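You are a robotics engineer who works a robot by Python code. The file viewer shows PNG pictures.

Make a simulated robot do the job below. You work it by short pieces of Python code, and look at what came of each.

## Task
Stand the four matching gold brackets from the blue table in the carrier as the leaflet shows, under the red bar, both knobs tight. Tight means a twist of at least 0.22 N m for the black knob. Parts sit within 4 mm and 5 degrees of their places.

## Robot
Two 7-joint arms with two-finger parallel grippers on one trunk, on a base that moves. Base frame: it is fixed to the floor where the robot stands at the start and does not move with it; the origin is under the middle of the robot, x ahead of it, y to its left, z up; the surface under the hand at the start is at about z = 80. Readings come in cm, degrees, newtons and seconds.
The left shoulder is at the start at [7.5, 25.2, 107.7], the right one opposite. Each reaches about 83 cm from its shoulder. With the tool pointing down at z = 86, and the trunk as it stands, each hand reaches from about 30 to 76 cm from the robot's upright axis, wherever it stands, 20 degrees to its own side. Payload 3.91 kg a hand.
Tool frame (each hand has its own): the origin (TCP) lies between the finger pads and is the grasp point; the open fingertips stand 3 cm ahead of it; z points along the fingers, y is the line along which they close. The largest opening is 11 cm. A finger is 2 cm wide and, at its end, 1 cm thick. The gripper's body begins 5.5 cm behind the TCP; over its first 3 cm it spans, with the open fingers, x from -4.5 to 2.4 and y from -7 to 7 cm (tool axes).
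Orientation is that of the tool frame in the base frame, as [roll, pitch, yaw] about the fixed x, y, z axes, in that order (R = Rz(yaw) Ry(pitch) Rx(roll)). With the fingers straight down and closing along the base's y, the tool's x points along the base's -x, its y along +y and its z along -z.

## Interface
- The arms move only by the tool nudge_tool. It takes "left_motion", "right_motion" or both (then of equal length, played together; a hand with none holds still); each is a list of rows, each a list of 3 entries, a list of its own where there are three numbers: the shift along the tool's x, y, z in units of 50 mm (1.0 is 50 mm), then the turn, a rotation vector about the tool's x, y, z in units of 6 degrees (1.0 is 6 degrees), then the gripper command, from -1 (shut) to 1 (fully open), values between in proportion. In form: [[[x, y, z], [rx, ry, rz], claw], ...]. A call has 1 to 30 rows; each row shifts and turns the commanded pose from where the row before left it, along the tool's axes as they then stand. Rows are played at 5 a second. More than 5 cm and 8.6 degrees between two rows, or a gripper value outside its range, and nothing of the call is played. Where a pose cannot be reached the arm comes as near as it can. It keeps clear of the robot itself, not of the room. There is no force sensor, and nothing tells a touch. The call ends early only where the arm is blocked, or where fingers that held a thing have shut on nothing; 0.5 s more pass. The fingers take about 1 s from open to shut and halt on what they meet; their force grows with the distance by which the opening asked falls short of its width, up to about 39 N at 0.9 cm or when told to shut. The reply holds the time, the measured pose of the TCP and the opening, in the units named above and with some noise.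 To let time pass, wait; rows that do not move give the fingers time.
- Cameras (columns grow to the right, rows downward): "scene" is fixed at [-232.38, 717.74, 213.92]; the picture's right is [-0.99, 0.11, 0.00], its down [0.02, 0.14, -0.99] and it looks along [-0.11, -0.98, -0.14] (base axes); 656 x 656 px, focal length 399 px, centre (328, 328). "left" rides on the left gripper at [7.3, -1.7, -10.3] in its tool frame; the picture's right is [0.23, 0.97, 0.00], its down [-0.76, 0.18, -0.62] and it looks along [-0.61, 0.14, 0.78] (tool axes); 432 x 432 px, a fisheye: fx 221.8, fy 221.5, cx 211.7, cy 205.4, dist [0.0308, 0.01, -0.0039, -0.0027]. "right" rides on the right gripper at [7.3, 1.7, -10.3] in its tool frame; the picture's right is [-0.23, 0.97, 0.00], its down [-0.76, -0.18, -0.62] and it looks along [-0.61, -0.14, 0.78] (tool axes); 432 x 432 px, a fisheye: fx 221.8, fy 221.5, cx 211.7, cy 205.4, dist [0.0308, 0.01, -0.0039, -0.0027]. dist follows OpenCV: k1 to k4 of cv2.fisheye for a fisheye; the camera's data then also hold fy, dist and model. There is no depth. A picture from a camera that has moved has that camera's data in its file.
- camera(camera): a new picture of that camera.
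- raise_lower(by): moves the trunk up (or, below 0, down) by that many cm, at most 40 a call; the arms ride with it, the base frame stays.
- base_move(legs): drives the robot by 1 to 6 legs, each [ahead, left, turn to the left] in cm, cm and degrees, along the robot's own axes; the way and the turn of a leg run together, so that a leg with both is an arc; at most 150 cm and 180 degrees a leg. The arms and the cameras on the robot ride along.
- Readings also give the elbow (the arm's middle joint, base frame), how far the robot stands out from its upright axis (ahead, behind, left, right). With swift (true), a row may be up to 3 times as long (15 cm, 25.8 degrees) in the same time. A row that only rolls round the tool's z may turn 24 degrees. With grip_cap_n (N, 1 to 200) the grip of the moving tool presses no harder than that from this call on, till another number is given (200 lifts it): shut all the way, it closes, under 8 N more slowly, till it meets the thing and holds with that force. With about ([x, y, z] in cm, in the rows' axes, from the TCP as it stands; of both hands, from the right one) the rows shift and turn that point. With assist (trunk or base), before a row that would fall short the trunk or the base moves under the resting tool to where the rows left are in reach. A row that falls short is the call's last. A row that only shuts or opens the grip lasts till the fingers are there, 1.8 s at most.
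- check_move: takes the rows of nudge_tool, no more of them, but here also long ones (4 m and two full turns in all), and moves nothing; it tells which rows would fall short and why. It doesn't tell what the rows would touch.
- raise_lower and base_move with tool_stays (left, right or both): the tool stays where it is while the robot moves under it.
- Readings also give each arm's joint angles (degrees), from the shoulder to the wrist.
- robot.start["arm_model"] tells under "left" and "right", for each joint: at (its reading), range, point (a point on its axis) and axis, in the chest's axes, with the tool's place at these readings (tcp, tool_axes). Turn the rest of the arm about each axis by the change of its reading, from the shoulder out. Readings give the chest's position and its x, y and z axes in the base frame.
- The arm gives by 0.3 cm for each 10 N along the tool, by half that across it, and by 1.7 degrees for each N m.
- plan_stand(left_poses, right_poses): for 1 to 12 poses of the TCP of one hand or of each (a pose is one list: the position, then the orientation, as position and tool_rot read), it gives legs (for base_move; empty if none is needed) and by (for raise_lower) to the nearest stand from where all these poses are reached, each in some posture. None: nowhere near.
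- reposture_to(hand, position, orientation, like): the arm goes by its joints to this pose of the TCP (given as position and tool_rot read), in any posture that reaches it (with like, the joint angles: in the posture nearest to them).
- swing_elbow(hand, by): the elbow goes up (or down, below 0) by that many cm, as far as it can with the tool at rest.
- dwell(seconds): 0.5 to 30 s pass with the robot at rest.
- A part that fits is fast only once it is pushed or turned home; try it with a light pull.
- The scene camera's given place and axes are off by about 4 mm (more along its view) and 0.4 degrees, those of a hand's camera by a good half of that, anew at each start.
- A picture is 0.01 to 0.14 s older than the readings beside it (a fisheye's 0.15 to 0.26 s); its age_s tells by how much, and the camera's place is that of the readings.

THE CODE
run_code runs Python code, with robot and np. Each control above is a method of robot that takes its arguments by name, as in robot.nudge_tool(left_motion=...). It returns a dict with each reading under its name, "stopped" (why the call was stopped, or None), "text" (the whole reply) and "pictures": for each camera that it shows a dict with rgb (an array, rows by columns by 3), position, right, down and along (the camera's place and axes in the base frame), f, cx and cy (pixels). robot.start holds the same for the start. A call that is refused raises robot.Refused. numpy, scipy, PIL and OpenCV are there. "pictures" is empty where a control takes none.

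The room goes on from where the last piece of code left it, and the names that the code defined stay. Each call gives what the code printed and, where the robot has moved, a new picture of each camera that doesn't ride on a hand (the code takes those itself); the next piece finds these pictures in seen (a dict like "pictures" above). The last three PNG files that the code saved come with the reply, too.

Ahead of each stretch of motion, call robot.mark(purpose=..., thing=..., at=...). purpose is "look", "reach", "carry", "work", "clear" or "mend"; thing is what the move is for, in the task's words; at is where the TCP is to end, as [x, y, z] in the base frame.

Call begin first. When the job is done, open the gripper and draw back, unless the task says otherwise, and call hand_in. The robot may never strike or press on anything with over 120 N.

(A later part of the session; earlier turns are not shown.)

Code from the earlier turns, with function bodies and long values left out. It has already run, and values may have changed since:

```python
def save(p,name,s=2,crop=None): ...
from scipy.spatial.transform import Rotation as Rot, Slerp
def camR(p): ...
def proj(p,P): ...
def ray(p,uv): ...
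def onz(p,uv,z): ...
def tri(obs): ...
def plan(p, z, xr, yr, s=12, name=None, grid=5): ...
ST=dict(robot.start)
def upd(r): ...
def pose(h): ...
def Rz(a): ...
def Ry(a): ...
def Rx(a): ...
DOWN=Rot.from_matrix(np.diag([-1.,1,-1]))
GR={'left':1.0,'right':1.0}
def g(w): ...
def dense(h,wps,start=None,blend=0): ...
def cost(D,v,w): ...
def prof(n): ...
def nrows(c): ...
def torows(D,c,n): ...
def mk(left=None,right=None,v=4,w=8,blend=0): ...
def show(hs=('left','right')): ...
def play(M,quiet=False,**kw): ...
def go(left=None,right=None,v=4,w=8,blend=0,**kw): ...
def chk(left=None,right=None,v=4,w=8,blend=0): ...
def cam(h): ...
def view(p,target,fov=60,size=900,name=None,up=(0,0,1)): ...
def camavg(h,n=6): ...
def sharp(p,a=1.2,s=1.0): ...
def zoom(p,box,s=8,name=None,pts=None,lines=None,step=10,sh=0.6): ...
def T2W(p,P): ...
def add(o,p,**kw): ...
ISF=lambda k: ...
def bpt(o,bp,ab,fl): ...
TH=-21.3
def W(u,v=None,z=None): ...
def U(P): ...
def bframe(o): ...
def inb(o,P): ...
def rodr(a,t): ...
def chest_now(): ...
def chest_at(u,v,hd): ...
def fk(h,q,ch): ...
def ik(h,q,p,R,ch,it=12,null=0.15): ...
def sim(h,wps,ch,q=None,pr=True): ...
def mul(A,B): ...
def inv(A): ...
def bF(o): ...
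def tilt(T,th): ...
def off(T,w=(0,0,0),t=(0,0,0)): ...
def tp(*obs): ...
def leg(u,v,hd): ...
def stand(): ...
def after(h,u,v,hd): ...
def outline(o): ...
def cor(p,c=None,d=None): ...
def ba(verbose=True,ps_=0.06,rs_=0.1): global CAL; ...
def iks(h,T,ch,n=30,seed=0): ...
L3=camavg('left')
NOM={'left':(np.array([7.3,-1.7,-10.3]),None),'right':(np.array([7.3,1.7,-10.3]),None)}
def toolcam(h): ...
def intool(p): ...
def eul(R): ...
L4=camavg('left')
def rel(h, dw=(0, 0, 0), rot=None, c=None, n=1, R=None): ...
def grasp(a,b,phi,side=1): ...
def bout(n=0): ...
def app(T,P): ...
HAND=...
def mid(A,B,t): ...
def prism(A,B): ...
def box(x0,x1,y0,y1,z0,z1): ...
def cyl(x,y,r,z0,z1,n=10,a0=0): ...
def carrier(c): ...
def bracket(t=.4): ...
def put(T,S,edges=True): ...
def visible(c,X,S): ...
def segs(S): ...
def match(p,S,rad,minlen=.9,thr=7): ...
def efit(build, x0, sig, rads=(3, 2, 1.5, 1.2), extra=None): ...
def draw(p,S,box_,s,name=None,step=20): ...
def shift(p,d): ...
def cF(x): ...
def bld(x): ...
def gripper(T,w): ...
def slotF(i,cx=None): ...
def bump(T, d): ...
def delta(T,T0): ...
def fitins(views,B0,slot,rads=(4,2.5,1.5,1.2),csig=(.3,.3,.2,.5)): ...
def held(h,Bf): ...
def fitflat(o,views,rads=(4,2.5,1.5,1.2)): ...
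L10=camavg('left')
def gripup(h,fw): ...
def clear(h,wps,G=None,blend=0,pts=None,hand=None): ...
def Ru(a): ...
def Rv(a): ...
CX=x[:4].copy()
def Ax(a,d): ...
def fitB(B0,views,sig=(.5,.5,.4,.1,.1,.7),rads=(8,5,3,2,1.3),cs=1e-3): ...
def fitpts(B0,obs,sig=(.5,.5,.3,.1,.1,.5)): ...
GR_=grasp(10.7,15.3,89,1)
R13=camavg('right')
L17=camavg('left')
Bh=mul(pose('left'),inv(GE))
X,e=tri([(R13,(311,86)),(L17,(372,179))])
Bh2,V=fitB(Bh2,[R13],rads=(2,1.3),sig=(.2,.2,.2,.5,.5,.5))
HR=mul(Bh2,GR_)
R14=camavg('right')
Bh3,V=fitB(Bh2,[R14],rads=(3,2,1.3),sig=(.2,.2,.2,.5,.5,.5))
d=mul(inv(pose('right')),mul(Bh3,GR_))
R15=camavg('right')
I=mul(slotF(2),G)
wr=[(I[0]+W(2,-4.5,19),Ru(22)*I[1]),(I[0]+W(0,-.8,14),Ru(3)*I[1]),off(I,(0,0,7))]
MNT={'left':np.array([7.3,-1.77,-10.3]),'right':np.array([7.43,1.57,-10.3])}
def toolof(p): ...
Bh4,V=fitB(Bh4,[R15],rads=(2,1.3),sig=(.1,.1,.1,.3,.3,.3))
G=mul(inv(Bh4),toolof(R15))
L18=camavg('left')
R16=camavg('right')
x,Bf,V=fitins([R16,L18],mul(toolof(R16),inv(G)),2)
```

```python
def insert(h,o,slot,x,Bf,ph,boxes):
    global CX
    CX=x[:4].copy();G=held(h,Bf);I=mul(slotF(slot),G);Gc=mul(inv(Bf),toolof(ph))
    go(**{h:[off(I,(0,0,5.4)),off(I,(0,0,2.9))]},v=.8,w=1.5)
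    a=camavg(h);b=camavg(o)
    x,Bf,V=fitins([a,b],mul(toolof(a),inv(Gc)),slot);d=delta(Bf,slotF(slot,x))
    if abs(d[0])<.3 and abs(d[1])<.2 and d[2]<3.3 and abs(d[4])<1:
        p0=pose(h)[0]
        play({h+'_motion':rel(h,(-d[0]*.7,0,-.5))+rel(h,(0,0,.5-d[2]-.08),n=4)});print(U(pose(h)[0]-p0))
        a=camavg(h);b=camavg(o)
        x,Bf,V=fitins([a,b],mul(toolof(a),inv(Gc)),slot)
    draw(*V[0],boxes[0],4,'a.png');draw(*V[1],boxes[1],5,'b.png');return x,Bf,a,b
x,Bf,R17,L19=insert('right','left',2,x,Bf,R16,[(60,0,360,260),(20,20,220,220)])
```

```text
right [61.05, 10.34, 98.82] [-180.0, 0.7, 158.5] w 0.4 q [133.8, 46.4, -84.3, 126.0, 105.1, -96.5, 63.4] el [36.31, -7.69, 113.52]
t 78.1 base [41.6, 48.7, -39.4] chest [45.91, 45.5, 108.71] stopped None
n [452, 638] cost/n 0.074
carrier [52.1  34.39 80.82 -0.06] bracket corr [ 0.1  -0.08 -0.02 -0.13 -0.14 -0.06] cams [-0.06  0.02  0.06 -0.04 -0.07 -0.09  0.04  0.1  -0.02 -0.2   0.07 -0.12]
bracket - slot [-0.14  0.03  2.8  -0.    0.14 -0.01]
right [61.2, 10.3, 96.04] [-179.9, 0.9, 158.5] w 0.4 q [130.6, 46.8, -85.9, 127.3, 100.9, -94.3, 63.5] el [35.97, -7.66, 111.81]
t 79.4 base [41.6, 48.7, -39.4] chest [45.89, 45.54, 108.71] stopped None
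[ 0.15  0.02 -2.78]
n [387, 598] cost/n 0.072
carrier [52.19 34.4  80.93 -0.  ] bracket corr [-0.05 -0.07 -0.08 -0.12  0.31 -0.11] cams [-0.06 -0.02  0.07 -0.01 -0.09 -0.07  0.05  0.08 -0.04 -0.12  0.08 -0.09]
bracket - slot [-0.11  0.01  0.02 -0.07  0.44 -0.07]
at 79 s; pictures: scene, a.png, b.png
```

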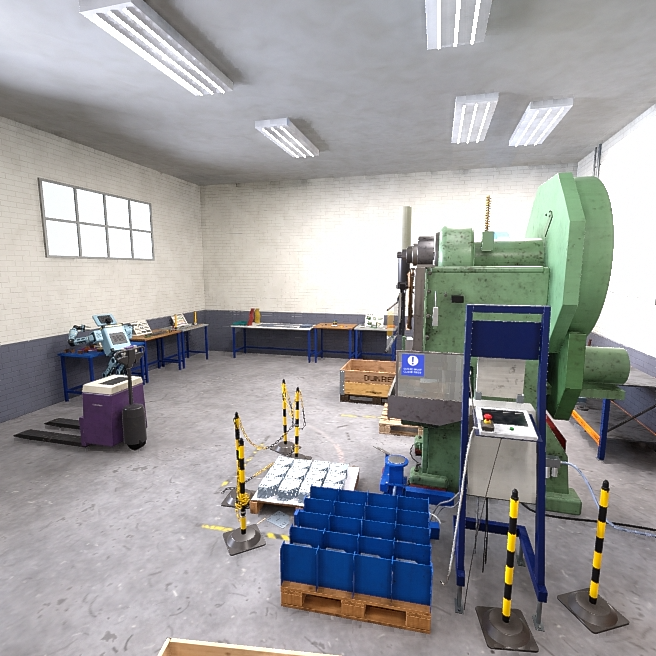

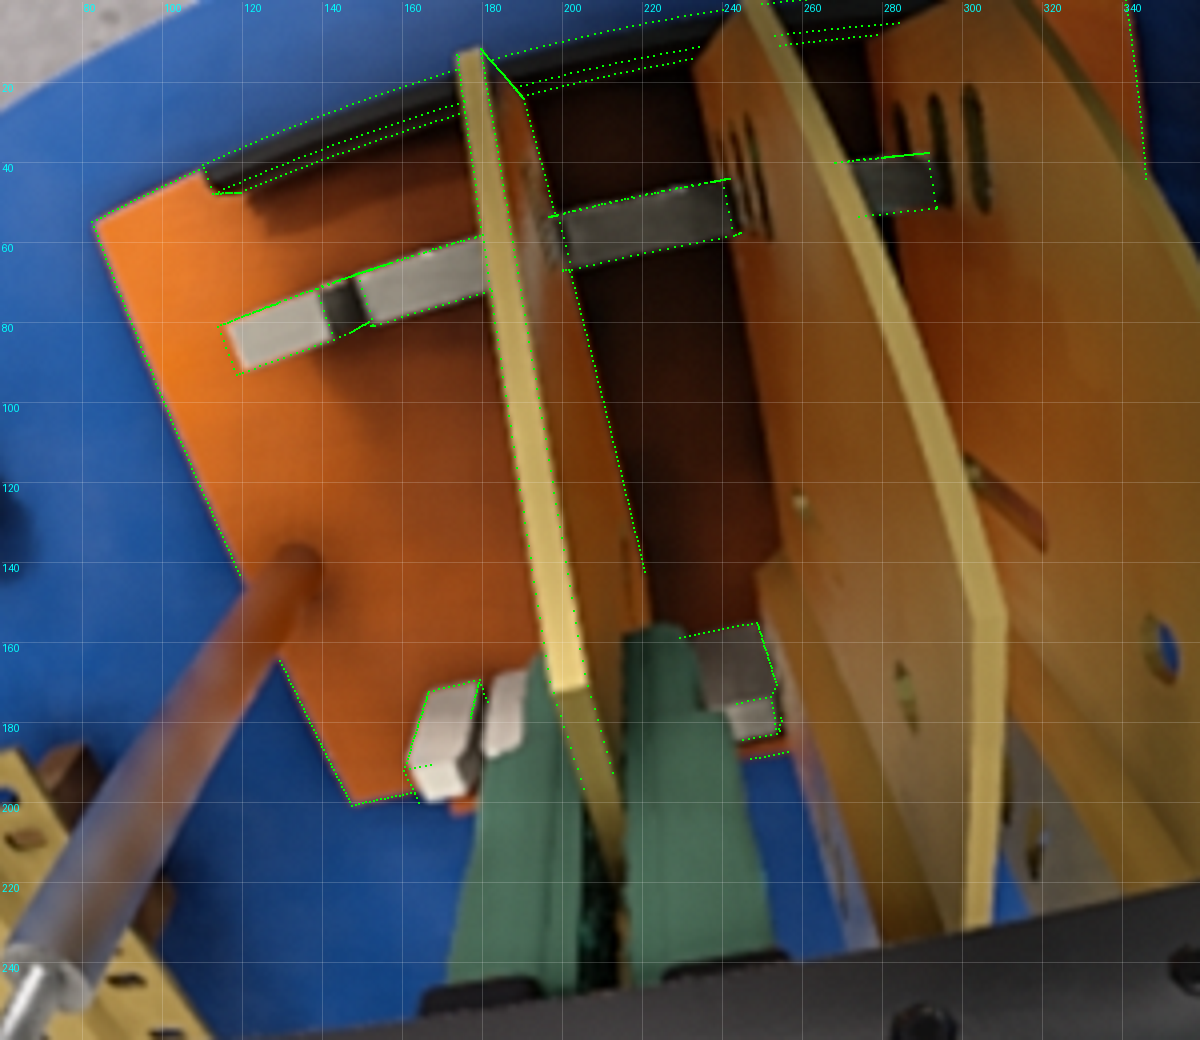

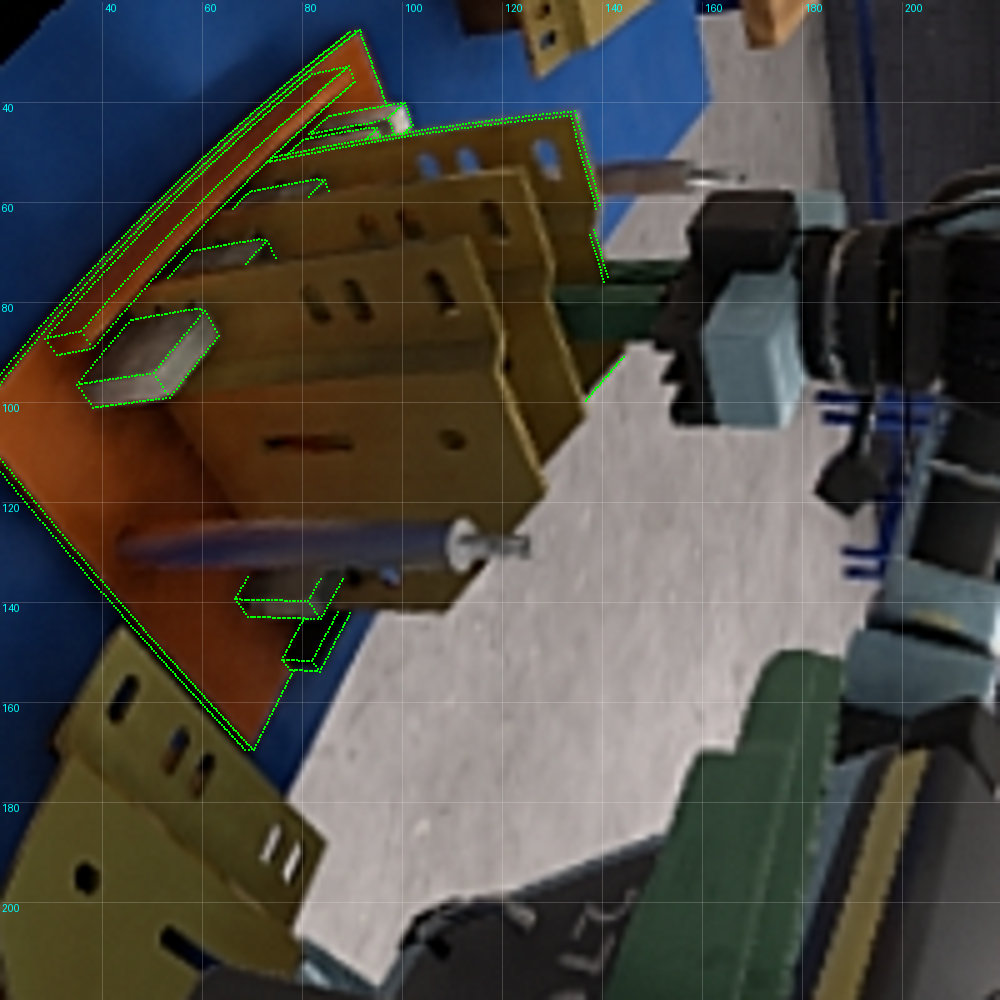

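```python
PLACED=[0,1,2];CX=np.array([52.19,34.28,80.88,-0.1])
GA=grasp(8.3,14.8,28,1);TA=tilt(mul(bF('A'),GA),19);TA[0][2]+=.25;IA=mul(slotF(3),GA)
zh=U(TA[1].apply([0,0,1]));zh[2]=0;zh/=np.linalg.norm(zh);preA=off(TA,-6.8*zh+(0,0,.5))
print(U(TA[0]),U(preA[0]),U(IA[0]))
q=sim('right',[off(pose('right'),(0,0,12))],chest_now())
for sa in [(17,19,5),(18,15,5)]:
    q1=sim('right',[(W(70,-8,100),mid(pose('right')[1],TA[1],.7)),preA,TA,off(TA,(-2,0,9.5)),(W(60,4,112),mid(TA[1],IA[1],.45))],chest_at(*sa),q)
for si in [(5,30,-5),(3,28,-5),(5,30,-12)]:
    print(si);sim('right',[off(IA,(0,-10,22)),off(IA,(0,0,22)),off(IA,(0,0,7)),IA,off(IA,(-3,0,6))],chest_at(*si),q1)
X=U(app(TA,HAND));a=np.array([14.3,26.6])/30.2;s=np.clip((X[:,0]-77.6)*a[0]+(X[:,2]-80.3)*a[1],0,30.2)
print(np.sort(np.sqrt((X[:,0]-77.6-s*a[0])**2+(X[:,2]-80.3-s*a[1])**2+(X[:,1]-np.clip(X[:,1],-10.7,32))**2))[:5]);print(X[(HAND[:,0]==-4.5)])
for p,B,uvs in [(L3,bF('C'),[(223,44.7),(193,65.5),(191.3,89)]),(L4,bF('C'),[(205,37.5),(153.7,66),(155,99.5)]),(L10,bF('D'),[(233.5,155),(228,172)])]:
    print([app(inv(B),onz(p,uv,80.5))[:2] for uv in uvs])
```

```text
[68.99 -0.44 86.13] [71.8  -6.63 86.63] [50.95 27.37 95.68]
r q [ 144.   44.  -80.  118.  116. -104.   61.] err 0.0/0.0 elbow [ 36.   7. 118.] wrist [ 53.  32. 127.] minz 112
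r q [117.  63. -77.  84. 137. -92.  15.] err 0.0/0.0 elbow [ 46. -32. 107.] wrist [ 75. -22. 112.] minz 107
r q [ 96.  52. -73.  63. 147. -96. -12.] err 0.0/0.0 elbow [ 49. -28.  99.] wrist [ 79. -23.  93.] minz 99
r q [ 91.  53. -69.  78. 145. -84.  -6.] err 0.0/0.0 elbow [ 48. -28.  97.] wrist [ 76. -17.  92.] minz 97
r q [ 94.  58. -61.  89. 146. -84.   7.] err 0.0/0.0 elbow [ 47. -31. 100.] wrist [ 74. -17. 102.] minz 97
r q [122.  66. -54. 128. 111. -72.  60.] err 0.0/0.0 elbow [ 45. -33. 110.] wrist [ 55.  -9. 125.] minz 100
r q [117.  62. -76.  90. 136. -87.  20.] err 0.0/0.0 elbow [ 48. -36. 107.] wrist [ 75. -22. 112.] minz 107
r q [ 94.  51. -71.  71. 146. -89.  -9.] err 0.0/0.0 elbow [ 50. -32.  98.] wrist [ 79. -23.  93.] minz 98
r q [ 90.  51. -68.  83. 143. -79.  -2.] err 0.0/0.0 elbow [ 50. -32.  96.] wrist [ 76. -17.  92.] minz 96
r q [ 93.  55. -61.  94. 144. -79.  11.] err 0.0/0.0 elbow [ 49. -34.  99.] wrist [ 74. -17. 102.] minz 96
r q [125.  59. -57. 130. 106. -71.  68.] err 0.0/0.0 elbow [ 49. -35. 111.] wrist [ 55.  -9. 125.] minz 99
(5, 30, -5)
r q [147.  32. -76. 128.  62. -99.  87.] err 0.0/0.0 elbow [ 35. -13. 121.] wrist [ 34.  17. 127.] minz 111
r q [ 150.   14.  -79.  117.   61. -101.   94.] err 0.0/0.0 elbow [ 38.  -3. 124.] wrist [ 34.  27. 127.] minz 121
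r q [ 140.   11.  -97.  127.   45. -100.  111.] err 0.0/0.0 elbow [ 41.  -2. 118.] wrist [ 34.  27. 112.] minz 118
r q [ 134.    9. -106.  128.   36.  -99.  117.] err 0.0/0.0 elbow [ 42.  -1. 114.] wrist [ 34.  27. 105.] minz 114
r q [ 140.    9.  -97.  132.   46. -104.  116.] err 0.0/0.0 elbow [ 41.  -1. 118.] wrist [ 31.  27. 111.] minz 114
(3, 28, -5)
r q [147.  28. -78. 123.  60. -97.  86.] err 0.0/0.0 elbow [ 34. -13. 122.] wrist [ 34.  17. 127.] minz 111
r q [ 149.   10.  -80.  112.   59. -100.   92.] err 0.0/0.0 elbow [ 37.  -3. 124.] wrist [ 34.  27. 127.] minz 122
r q [139.   8. -96. 121.  44. -98. 108.] err 0.0/0.0 elbow [ 40.  -2. 117.] wrist [ 34.  27. 112.] minz 117
r q [ 133.    6. -105.  122.   35.  -97.  114.] err 0.0/0.0 elbow [ 41.  -1. 114.] wrist [ 34.  27. 105.] minz 114
r q [ 139.    7.  -97.  126.   45. -102.  113.] err 0.0/0.0 elbow [ 40.  -2. 117.] wrist [ 31.  27. 111.] minz 114
(5, 30, -12)
r q [146.  25. -77. 123.  60. -94.  85.] err 0.0/0.0 elbow [ 32. -13. 122.] wrist [ 34.  17. 127.] minz 111
r q [149.   7. -78. 112.  59. -97.  91.] err 0.0/0.0 elbow [ 35.  -3. 124.] wrist [ 34.  27. 127.] minz 122
r q [138.   5. -95. 122.  43. -96. 106.] err 0.0/0.0 elbow [ 38.  -3. 117.] wrist [ 34.  27. 112.] minz 117
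r q [ 132.    3. -103.  122.   34.  -95.  112.] err 0.0/0.0 elbow [ 39.  -2. 113.] wrist [ 34.  27. 105.] minz 113
r q [ 138.    4.  -95.  127.   43. -100.  111.] err 0.0/0.0 elbow [ 38.  -2. 117.] wrist [ 31.  27. 111.] minz 113
[1.06 1.18 1.72 2.28 3.04]
[[ 76.18  -5.38  81.3 ]
 [ 77.55  -8.4   82.44]
 [ 79.12 -11.84  83.75]
 [ 75.71  -4.35  84.61]
 [ 77.08  -7.36  85.75]
 [ 78.65 -10.8   87.06]
 [ 75.24  -3.31  87.92]
 [ 76.61  -6.32  89.06]
 [ 78.17  -9.76  90.36]
 [ 74.77  -2.27  91.23]
 [ 76.14  -5.28  92.37]
 [ 77.7   -8.73  93.67]
 [ 74.29  -1.23  94.54]
 [ 75.66  -4.25  95.68]
 [ 77.23  -7.69  96.98]]
[array([5.4 , 3.09]), array([ 5.39, 11.54]), array([ 7.79, 11.5 ])]
[array([5.58, 2.7 ]), array([ 5.52, 11.11]), array([ 7.95, 11.11])]
[array([ 8.42, 12.17]), array([ 6.24, 12.27])]
at 79 s; pictures: none, as the robot has not moved
```

```python
GA=grasp(7.9,14.3,23,1);TA=tilt(mul(bF('A'),GA),19);TA[0][2]+=.25;IA=mul(slotF(3),GA)
zh=U(TA[1].apply([0,0,1]));zh[2]=0;zh/=np.linalg.norm(zh);preA=off(TA,-7.3*zh+(0,0,.5))
def sF(u,v,hd): return W(u,v,0),Rz(TH+hd)
SI=(4,30,-8);SA=(18,17,5)
LO=mul(sF(*stand()),mul(inv(sF(*SI)),(W(53,55,111),Rz(TH-82)*Ry(-25)*DOWN)))
TR=pose('right');TL=pose('left');print(U(LO[0]),U(mul(sF(*SA),mul(inv(sF(*stand())),LO))[0]))
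GR['right']=g(2.4)
wr=[off(TR,(0,0,9)),(W(57,22,111),mid(TR[1],TA[1],.25),g(5))];print(U(mul(sF(*SA),mul(inv(sF(*stand())),wr[1][:2]))[0]))
wl=[(*LO,g(8))]
clear('right',wr,None,3);clear('left',wl);sim('left',wl,chest_now())
M=mk(wl,wr,blend=3);M['right_motion']=rel('right',c=g(2.4))+M['right_motion'];M['left_motion']=rel('left')+M['left_motion'];t=robot.check_move(**M)['text'];print(t,len(M['left_motion']));assert t.startswith('every')
robot.mark(purpose='clear',thing='third gold bracket',at=wr[1][0].tolist())
r=play(M);assert not r['stopped']
R18=camavg('right');L20=camavg('left')
robot.mark(purpose='reach',thing='fourth gold bracket',at=TA[0].tolist())
r=upd(robot.base_move(legs=[leg(*SA)]));show();print(stand())
R19=camavg('right');L21=camavg('left')
zoom(R19,(0,0,432,280),3,'r.png',lines=[outline('A')],step=20);zoom(L21,(0,0,432,280),3,'l.png',step=20);zoom(L20,(0,0,432,280),3,'l0.png',step=20);
```

```text
[ 73.69  76.5  111.  ] [ 60.12  52.38 111.  ]
[ 66.15  -4.3  111.  ]
{'hand': {'postL': 8.2, 'postR': 3.5, 'leaf': 27.4, 'placed': 0.2, 'zmin': 93.0, 'umax': 63.2}}
{'hand': {'postL': 25.5, 'postR': 44.7, 'leaf': 37.8, 'placed': 29.1, 'zmin': 108.3, 'umax': 82.7}}
l q [ 123.   65.  -54.  105.  114. -103.  -24.] err 0.0/0.0 elbow [ 60. 105. 110.] wrist [ 74.  85. 128.] minz 101
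every row is in reach 18
left [96.65, 44.36, 111.02] [180.0, 25.1, 66.5] w 7.9 q [125.8, 65.2, -58.0, 105.0, 115.2, -101.7, -25.1] el [93.74, 76.64, 110.46]
right [61.02, -0.12, 110.87] [162.7, -1.6, 162.7] w 5.01 q [138.0, 52.1, -75.3, 96.8, 121.7, -108.4, 34.2] el [32.44, -7.76, 114.81]
t 84.3 base [41.6, 48.7, -39.4] chest [45.8, 45.46, 108.55] stopped None
left [75.06, 25.5, 110.9] [-179.9, 25.1, 88.3] w 7.9 q [125.7, 65.3, -57.9, 105.1, 115.3, -101.6, -25.1] el [60.7, 54.15, 110.54]
right [58.67, -29.0, 110.69] [162.7, -1.6, -175.5] w 5.01 q [137.9, 52.1, -75.3, 96.8, 121.7, -108.3, 34.3] el [34.64, -46.64, 114.71]
t 88.8 base [21.79, 9.35, -17.5] chest [27.64, 7.65, 108.63] stopped None
[16.91 16.63  3.8 ]
at 89 s; pictures: scene, r.png, l.png, l0.png
```

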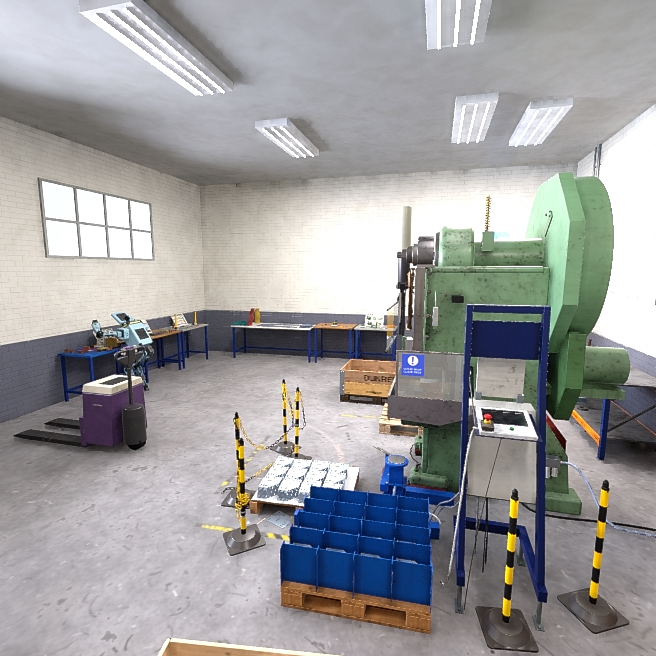

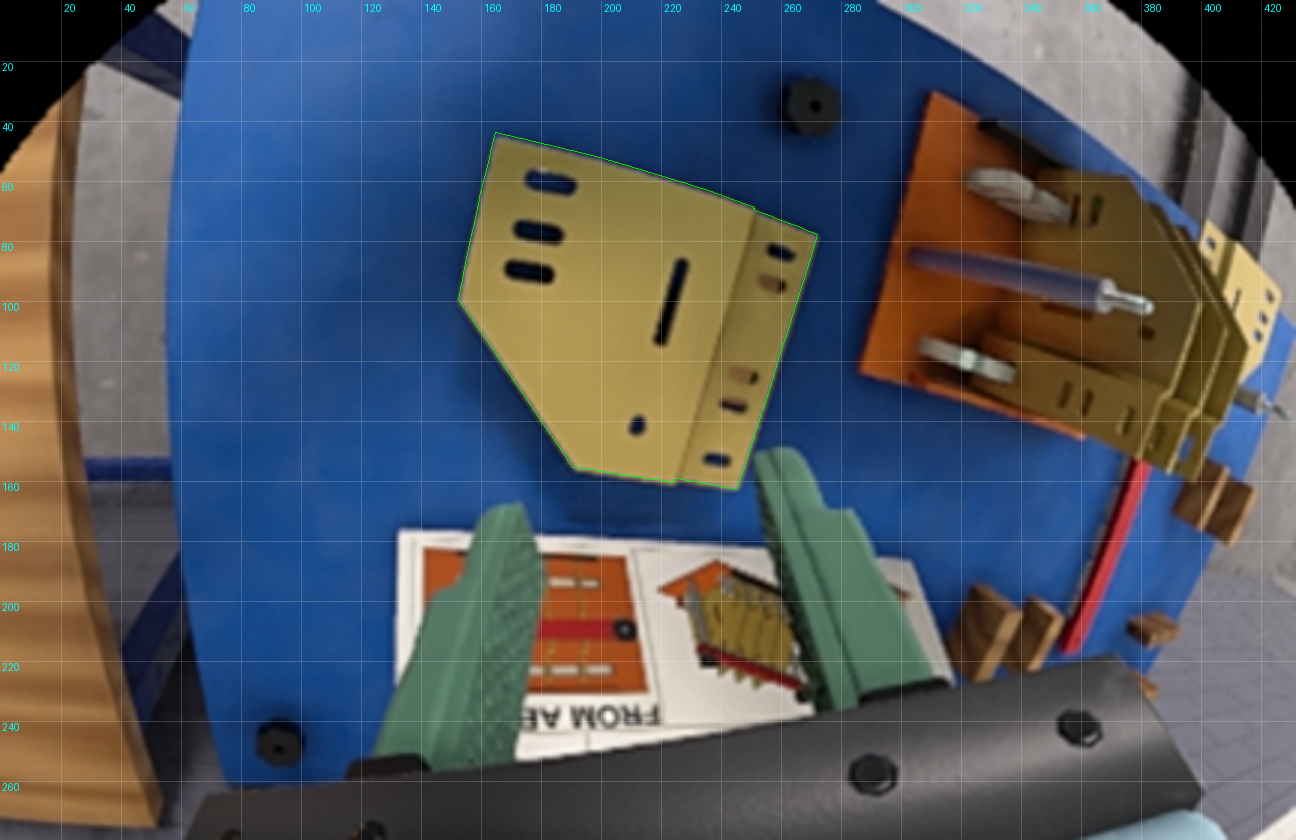

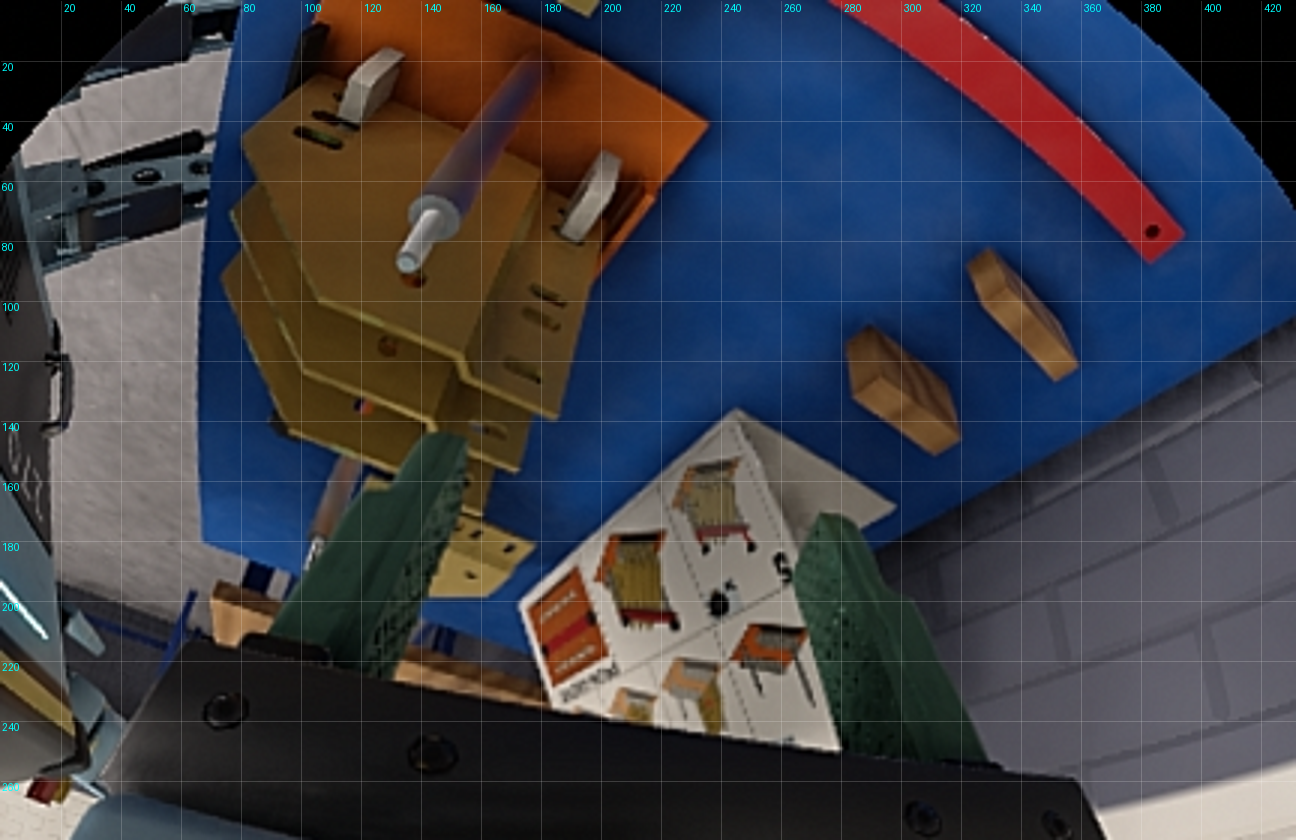

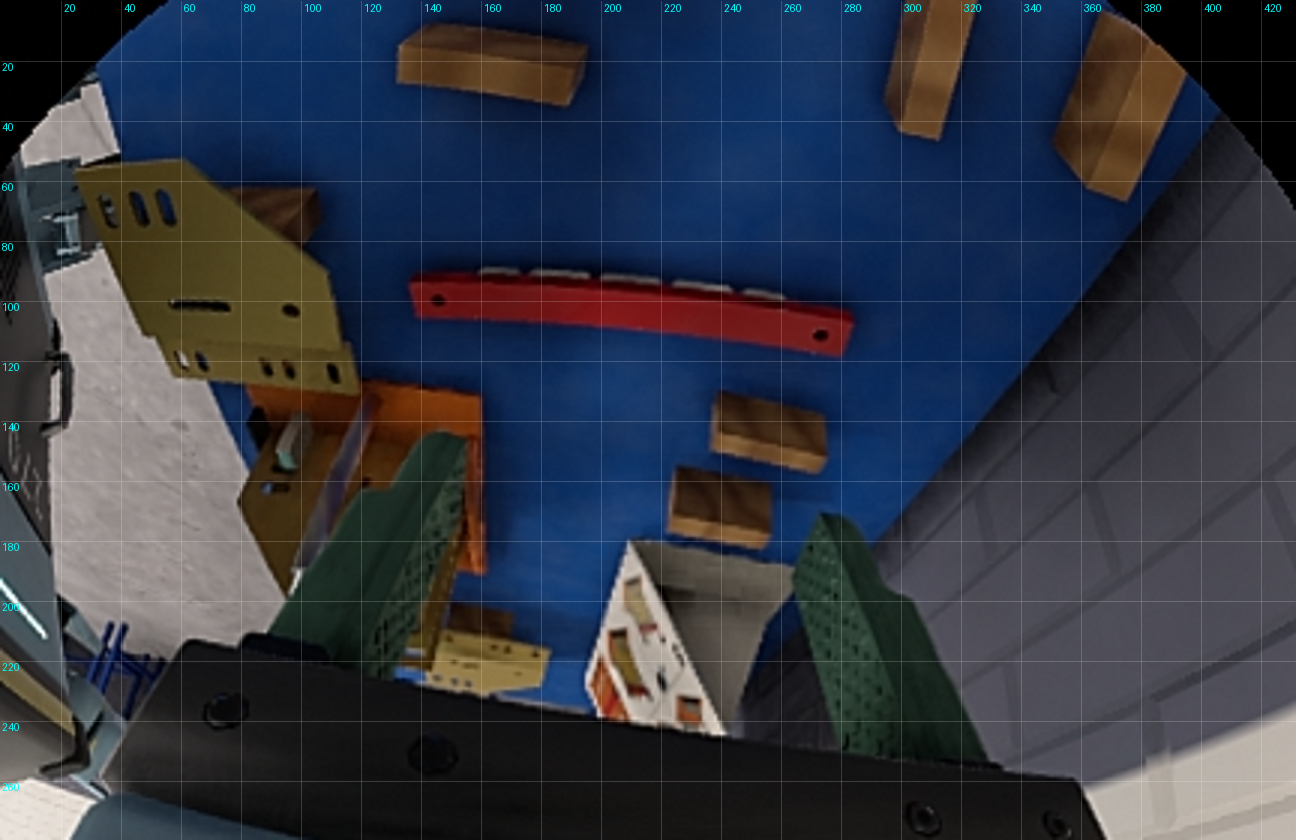

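```python
TR=pose('right')
wr=[(*off(preA,(-1,-.5,9)),g(5)),preA];wr[0]=(wr[0][0],mid(TR[1],TA[1],.85),g(5))
clear('right',wr+[TA],None,3);sim('right',wr+[TA],chest_now());t=robot.check_move(**mk(None,wr+[TA,off(TA,(0,0,9))],blend=3))['text'];print(t);assert t.startswith('every')
go(None,wr,blend=3);R20=camavg('right');print(U(pose('right')[0]),U(preA[0]))
draw(R20,put(bF('A'),bracket()),(60,0,380,280),4,'r.png');
```

```text
{'hand': {'postL': 47.3, 'postR': 24.3, 'leaf': 1.4, 'placed': 29.9, 'zmin': 81.3, 'umax': 81.9}}
r q [105.  60. -72.  82. 144. -88.   4.] err 0.0/0.0 elbow [ 47. -34. 103.] wrist [ 76. -24. 104.] minz 103
r q [ 92.  55. -69.  72. 146. -87.  -8.] err 0.0/0.0 elbow [ 47. -32.  98.] wrist [ 77. -25.  93.] minz 98
r q [ 87.  53. -64.  85. 142. -77.  -1.] err 0.0/0.0 elbow [ 47. -31.  96.] wrist [ 74. -18.  92.] minz 96
every row is in reach
right [63.15, -32.98, 86.65] [109.1, 0.1, 177.9] w 5.01 q [95.0, 55.5, -73.9, 72.8, 149.0, -85.8, -9.1] el [32.44, -47.13, 98.97]
t 91.2 base [21.79, 9.33, -17.5] chest [27.56, 7.7, 108.59] stopped None
[70.82 -7.79 86.65] [70.9  -7.69 86.63]
at 91 s; pictures: scene, r.png
```

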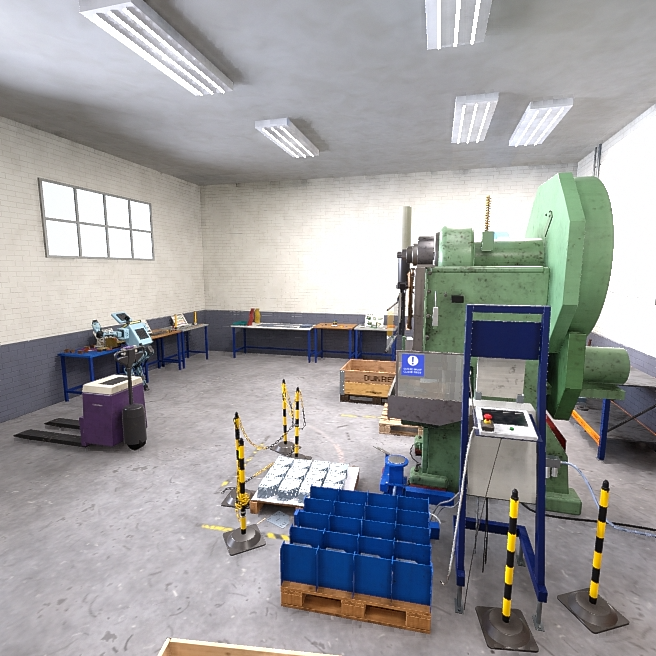

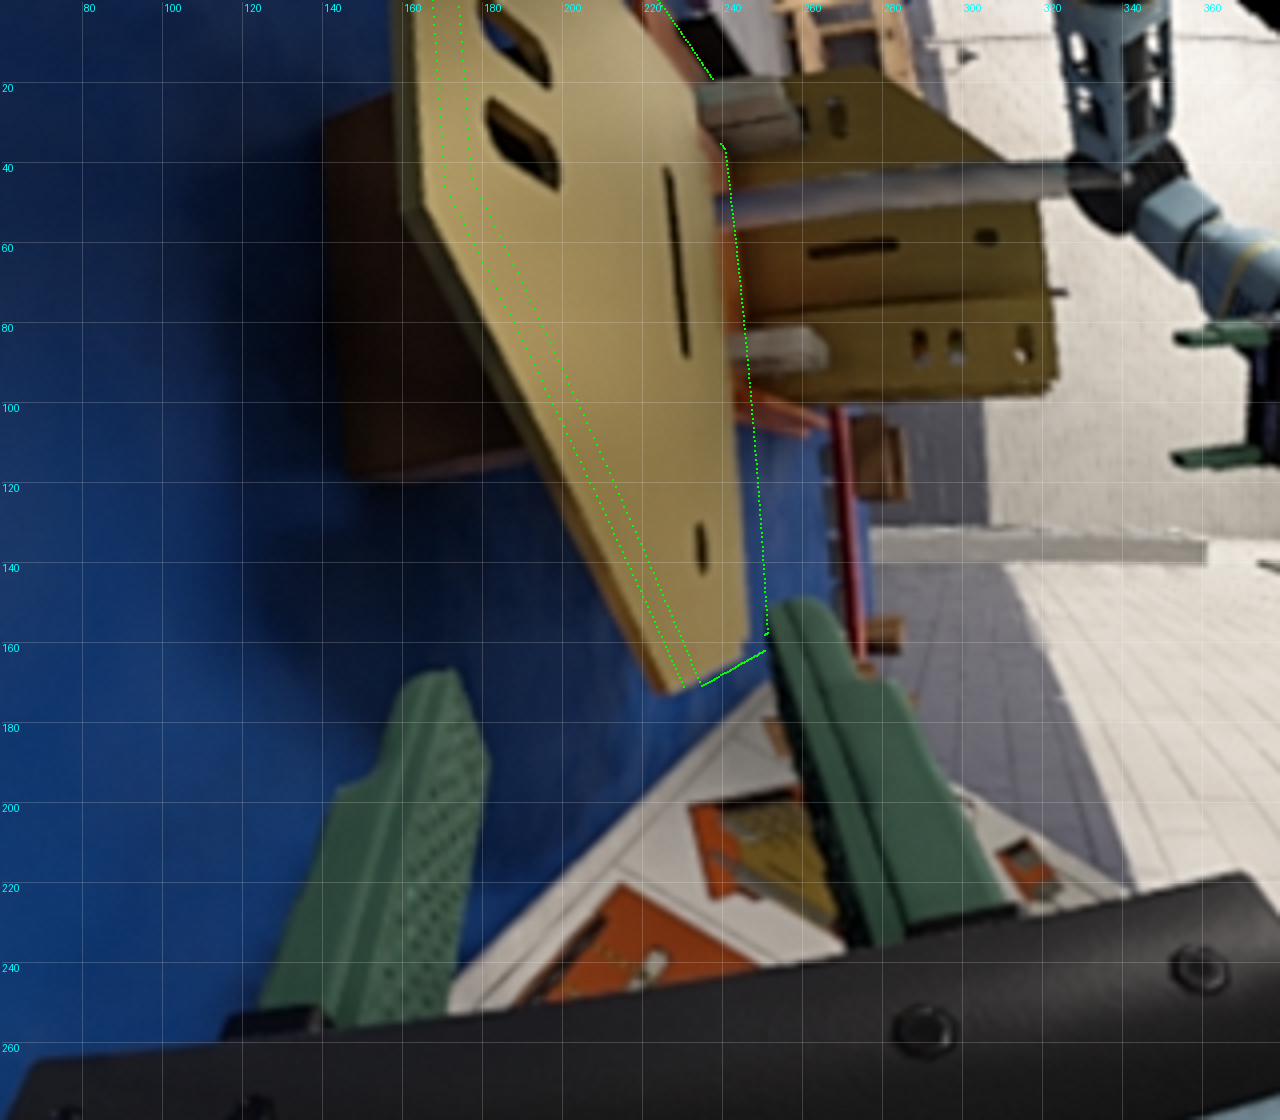

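```python
BA_=fitpts(bF('A'),[(R20,k,uv) for k,uv in dict(P8=(165.7,50.5),P8b=(159.3,52),P7=(228.3,172.7),P7b=(224,173),P6=(245,163),ro=(234.8,136.6),sl=(228.8,65),h3=(190,35.5)).items()])
BA_,V=fitB(BA_,[R20],rads=(2,1.3),sig=(.1,.1,.1,.1,.1,.3));draw(*V[0],(60,0,380,280),3,'r0.png')
print([app(inv(BA_),onz(R20,uv,BA_[0][2]-5.65))[:2] for uv in[(140,30),(146,119),(158,120.5)]])
BA2=mul(mul(pose('right'),inv(toolof(R20))),BA_);print(delta(BA2,bF('A')))
TA=tilt(mul(BA2,GA),19);TA[0][2]+=.25;print(U(TA[0]))
assert np.abs(delta(BA2,bF('A'))[:3]).max()<.8
go(None,[(TA[0],TA[1],g(4))],v=2);print(U(pose('right')[0]))
assert np.linalg.norm(pose('right')[0]-TA[0])<.5 and not ST['stopped']
robot.mark(purpose='carry',thing='fourth gold bracket',at=IA[0].tolist())
play({'right_motion':gripup('right',(-1.5,0,0))})
R21=camavg('right');draw(R21,put(mul(toolof(R21),inv(GA)),bracket())+gripper(pose('right'),.4),(60,0,380,280),3,'r.png');
```

```text
corr [ 0.17 -0.07 -0.68  0.04 -0.05  0.03] res [ 0.2 -0.1  0.3  0.6 -0.8  0.6 -0.9  0.4  0.1  0.7  0.1 -1.  -0.3 -1.2  1.1 -0.4]
n [121] cost/n 0.025
corr [ 0.02 -0.01  0.02  0.11  0.02  0.02] sd [0.02 0.05 0.02 0.08 0.08 0.2 ]
[array([5.06, 3.12]), array([ 4.99, 11.34]), array([ 6.68, 11.44])]
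[ 0.1  -0.38 -0.84  0.15 -0.15  0.14]
[68.57 -1.15 85.33]
Traceback (most recent call last):
  File "code50", line 6, in <module>
    assert np.abs(delta(BA2,bF('A'))[:3]).max()<.8
           ^^^^^^^^^^^^^^^^^^^^^^^^^^^^^^^^^^^^^^^
AssertionError
at 91 s; pictures: r0.png
```

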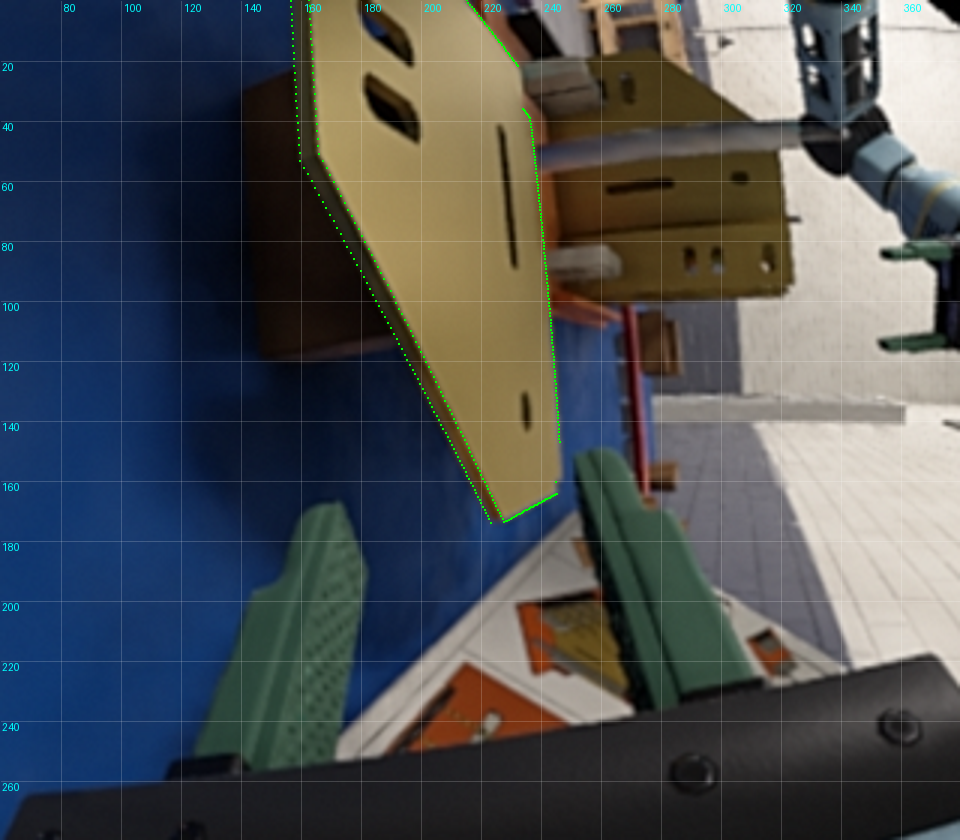

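```python
go(None,[(pose('right')[0]+W(zh*1.5)+[0,0,-.9],TA[1]),(TA[0],TA[1],g(4))],v=2);print(U(pose('right')[0]))
assert np.linalg.norm(pose('right')[0]-TA[0])<.5 and not ST['stopped']
robot.mark(purpose='carry',thing='fourth gold bracket',at=IA[0].tolist())
play({'right_motion':gripup('right',(-1.5,0,0))})
R21=camavg('right');draw(R21,put(mul(toolof(R21),inv(GA)),bracket())+gripper(pose('right'),.4),(60,0,380,280),4,'r.png');
TR=pose('right')
UP=mul(sF(*stand()),mul(inv(sF(*SI)),off(IA,(0,-2,23))));print(U(UP[0]))
wr=[(W(62,2,110),mid(TR[1],UP[1],.4)),UP]
clear('right',wr,GA,4);sim('right',wr,chest_now());chk(None,wr,blend=4)
```

```text
right [63.42, -26.03, 85.45] [108.6, -0.1, 178.5] w 3.9 q [92.8, 53.8, -75.1, 82.7, 147.9, -75.2, -6.3] el [32.94, -46.95, 97.97]
t 92.7 base [21.79, 9.33, -17.5] chest [27.66, 7.68, 108.7] stopped None
[68.54 -1.21 85.45]
right [61.9, -25.48, 94.73] [108.6, 0.3, 178.5] w 0.38 q [100.0, 60.0, -72.1, 93.7, 150.0, -74.6, 4.9] el [30.78, -48.57, 101.54]
t 95.4 base [21.79, 9.33, -17.5] chest [27.71, 7.65, 108.68] stopped None
[ 63.43  21.6  118.18]
{'load': {'postL': 26.8, 'postR': 4.3, 'leaf': 11.4, 'placed': 11.3, 'zmin': 88.7, 'umax': 74.7}, 'hand': {'postL': 26.7, 'postR': 12.8, 'leaf': 7.5, 'placed': 17.6, 'zmin': 89.8, 'umax': 78.3}}
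r q [123.  68. -63. 125. 116. -61.  48.] err 0.0/0.0 elbow [ 43. -37. 109.] wrist [ 58. -12. 122.] minz 101
r q [152.  15. -82. 120.  57. -98.  95.] err 0.0/0.0 elbow [ 55. -12. 125.] wrist [ 46.  18. 126.] minz 109
every row is in reach
at 95 s; pictures: scene, r.png
```

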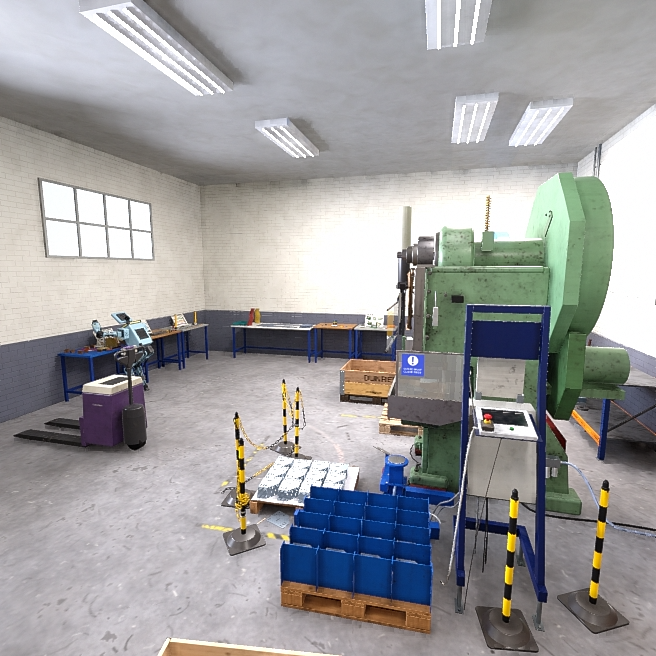

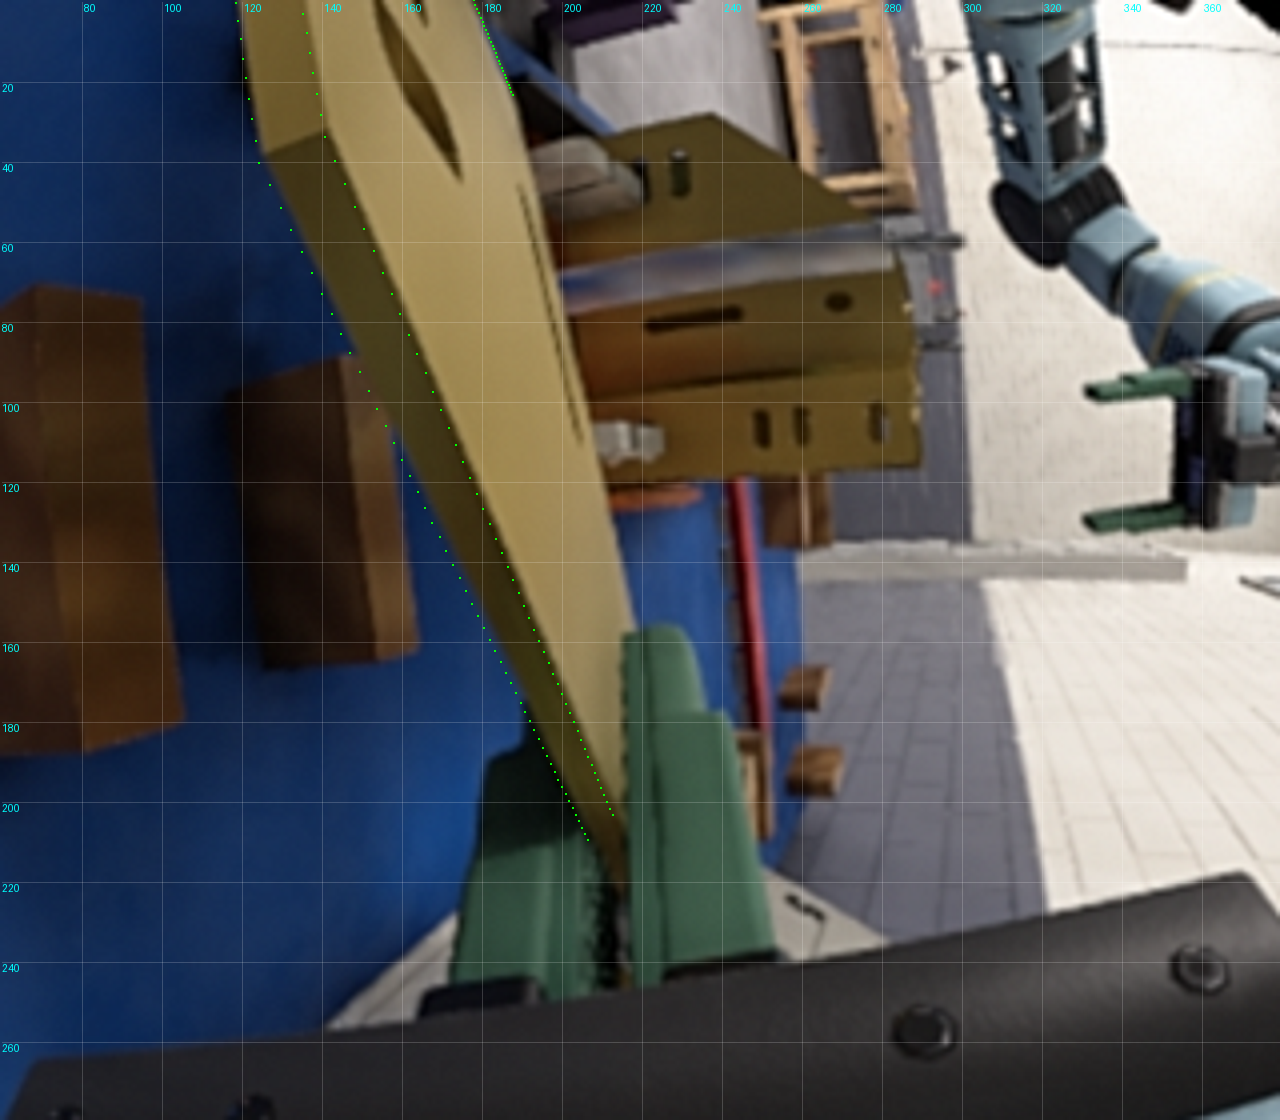

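```python
r=go(None,wr,blend=4,v=3.5,w=7.5);assert not r['stopped'] and np.linalg.norm(pose('right')[0]-UP[0])<1
r=upd(robot.base_move(legs=[leg(*SI)]));show();print(stand())
R22=camavg('right');L22=camavg('left')
wr=[off(IA,(0,0,21.5)),off(IA,(0,0,7))]
clear('right',wr,GA,1);chk(None,wr+[IA],blend=1)
x,Bf,V=fitins([R22,L22],mul(toolof(R22),inv(GA)),3)
draw(*V[0],(60,0,360,240),3,'r.png');draw(*V[1],(60,0,330,260),5,'l.png');
```

```text
right [66.87, -2.69, 118.14] [179.8, 66.5, 170.4] w 0.38 q [155.0, 15.1, -84.2, 119.8, 59.3, -94.9, 96.5] el [45.76, -30.62, 125.98]
t 99.2 base [21.79, 9.33, -17.5] chest [27.57, 7.67, 108.58] stopped None
left [70.24, 31.06, 110.96] [-179.9, 25.1, 76.4] w 7.9 q [125.7, 65.3, -57.9, 105.1, 115.3, -101.6, -25.1] el [62.22, 62.17, 110.25]
right [56.34, 5.2, 118.09] [-179.2, 66.6, 159.7] w 0.38 q [149.6, 14.4, -79.4, 119.7, 56.0, -99.7, 93.0] el [31.52, -18.42, 123.34]
t 101.9 base [15.2, 26.37, -29.4] chest [19.93, 23.38, 108.66] stopped None
[ 4.58 30.09 -8.1 ]
{'load': {'postL': 19.3, 'postR': 5.2, 'leaf': 17.6, 'placed': 3.8, 'zmin': 88.1, 'umax': 61.9}, 'hand': {'postL': 15.5, 'postR': 5.9, 'leaf': 31.3, 'placed': 5.9, 'zmin': 97.0, 'umax': 53.4}}
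every row is in reach
n [42, 249] cost/n 0.062
carrier [52.08 34.41 80.74 -0.19] bracket corr [ 0.07  0.   -0.1  -0.08 -0.25 -0.03] cams [-0.    0.02  0.   -0.   -0.    0.    0.01  0.03  0.   -0.01  0.   -0.04]
bracket - slot [ 0.34 -2.03 23.03 -0.37  0.21  0.22]
at 102 s; pictures: scene, r.png, l.png
```

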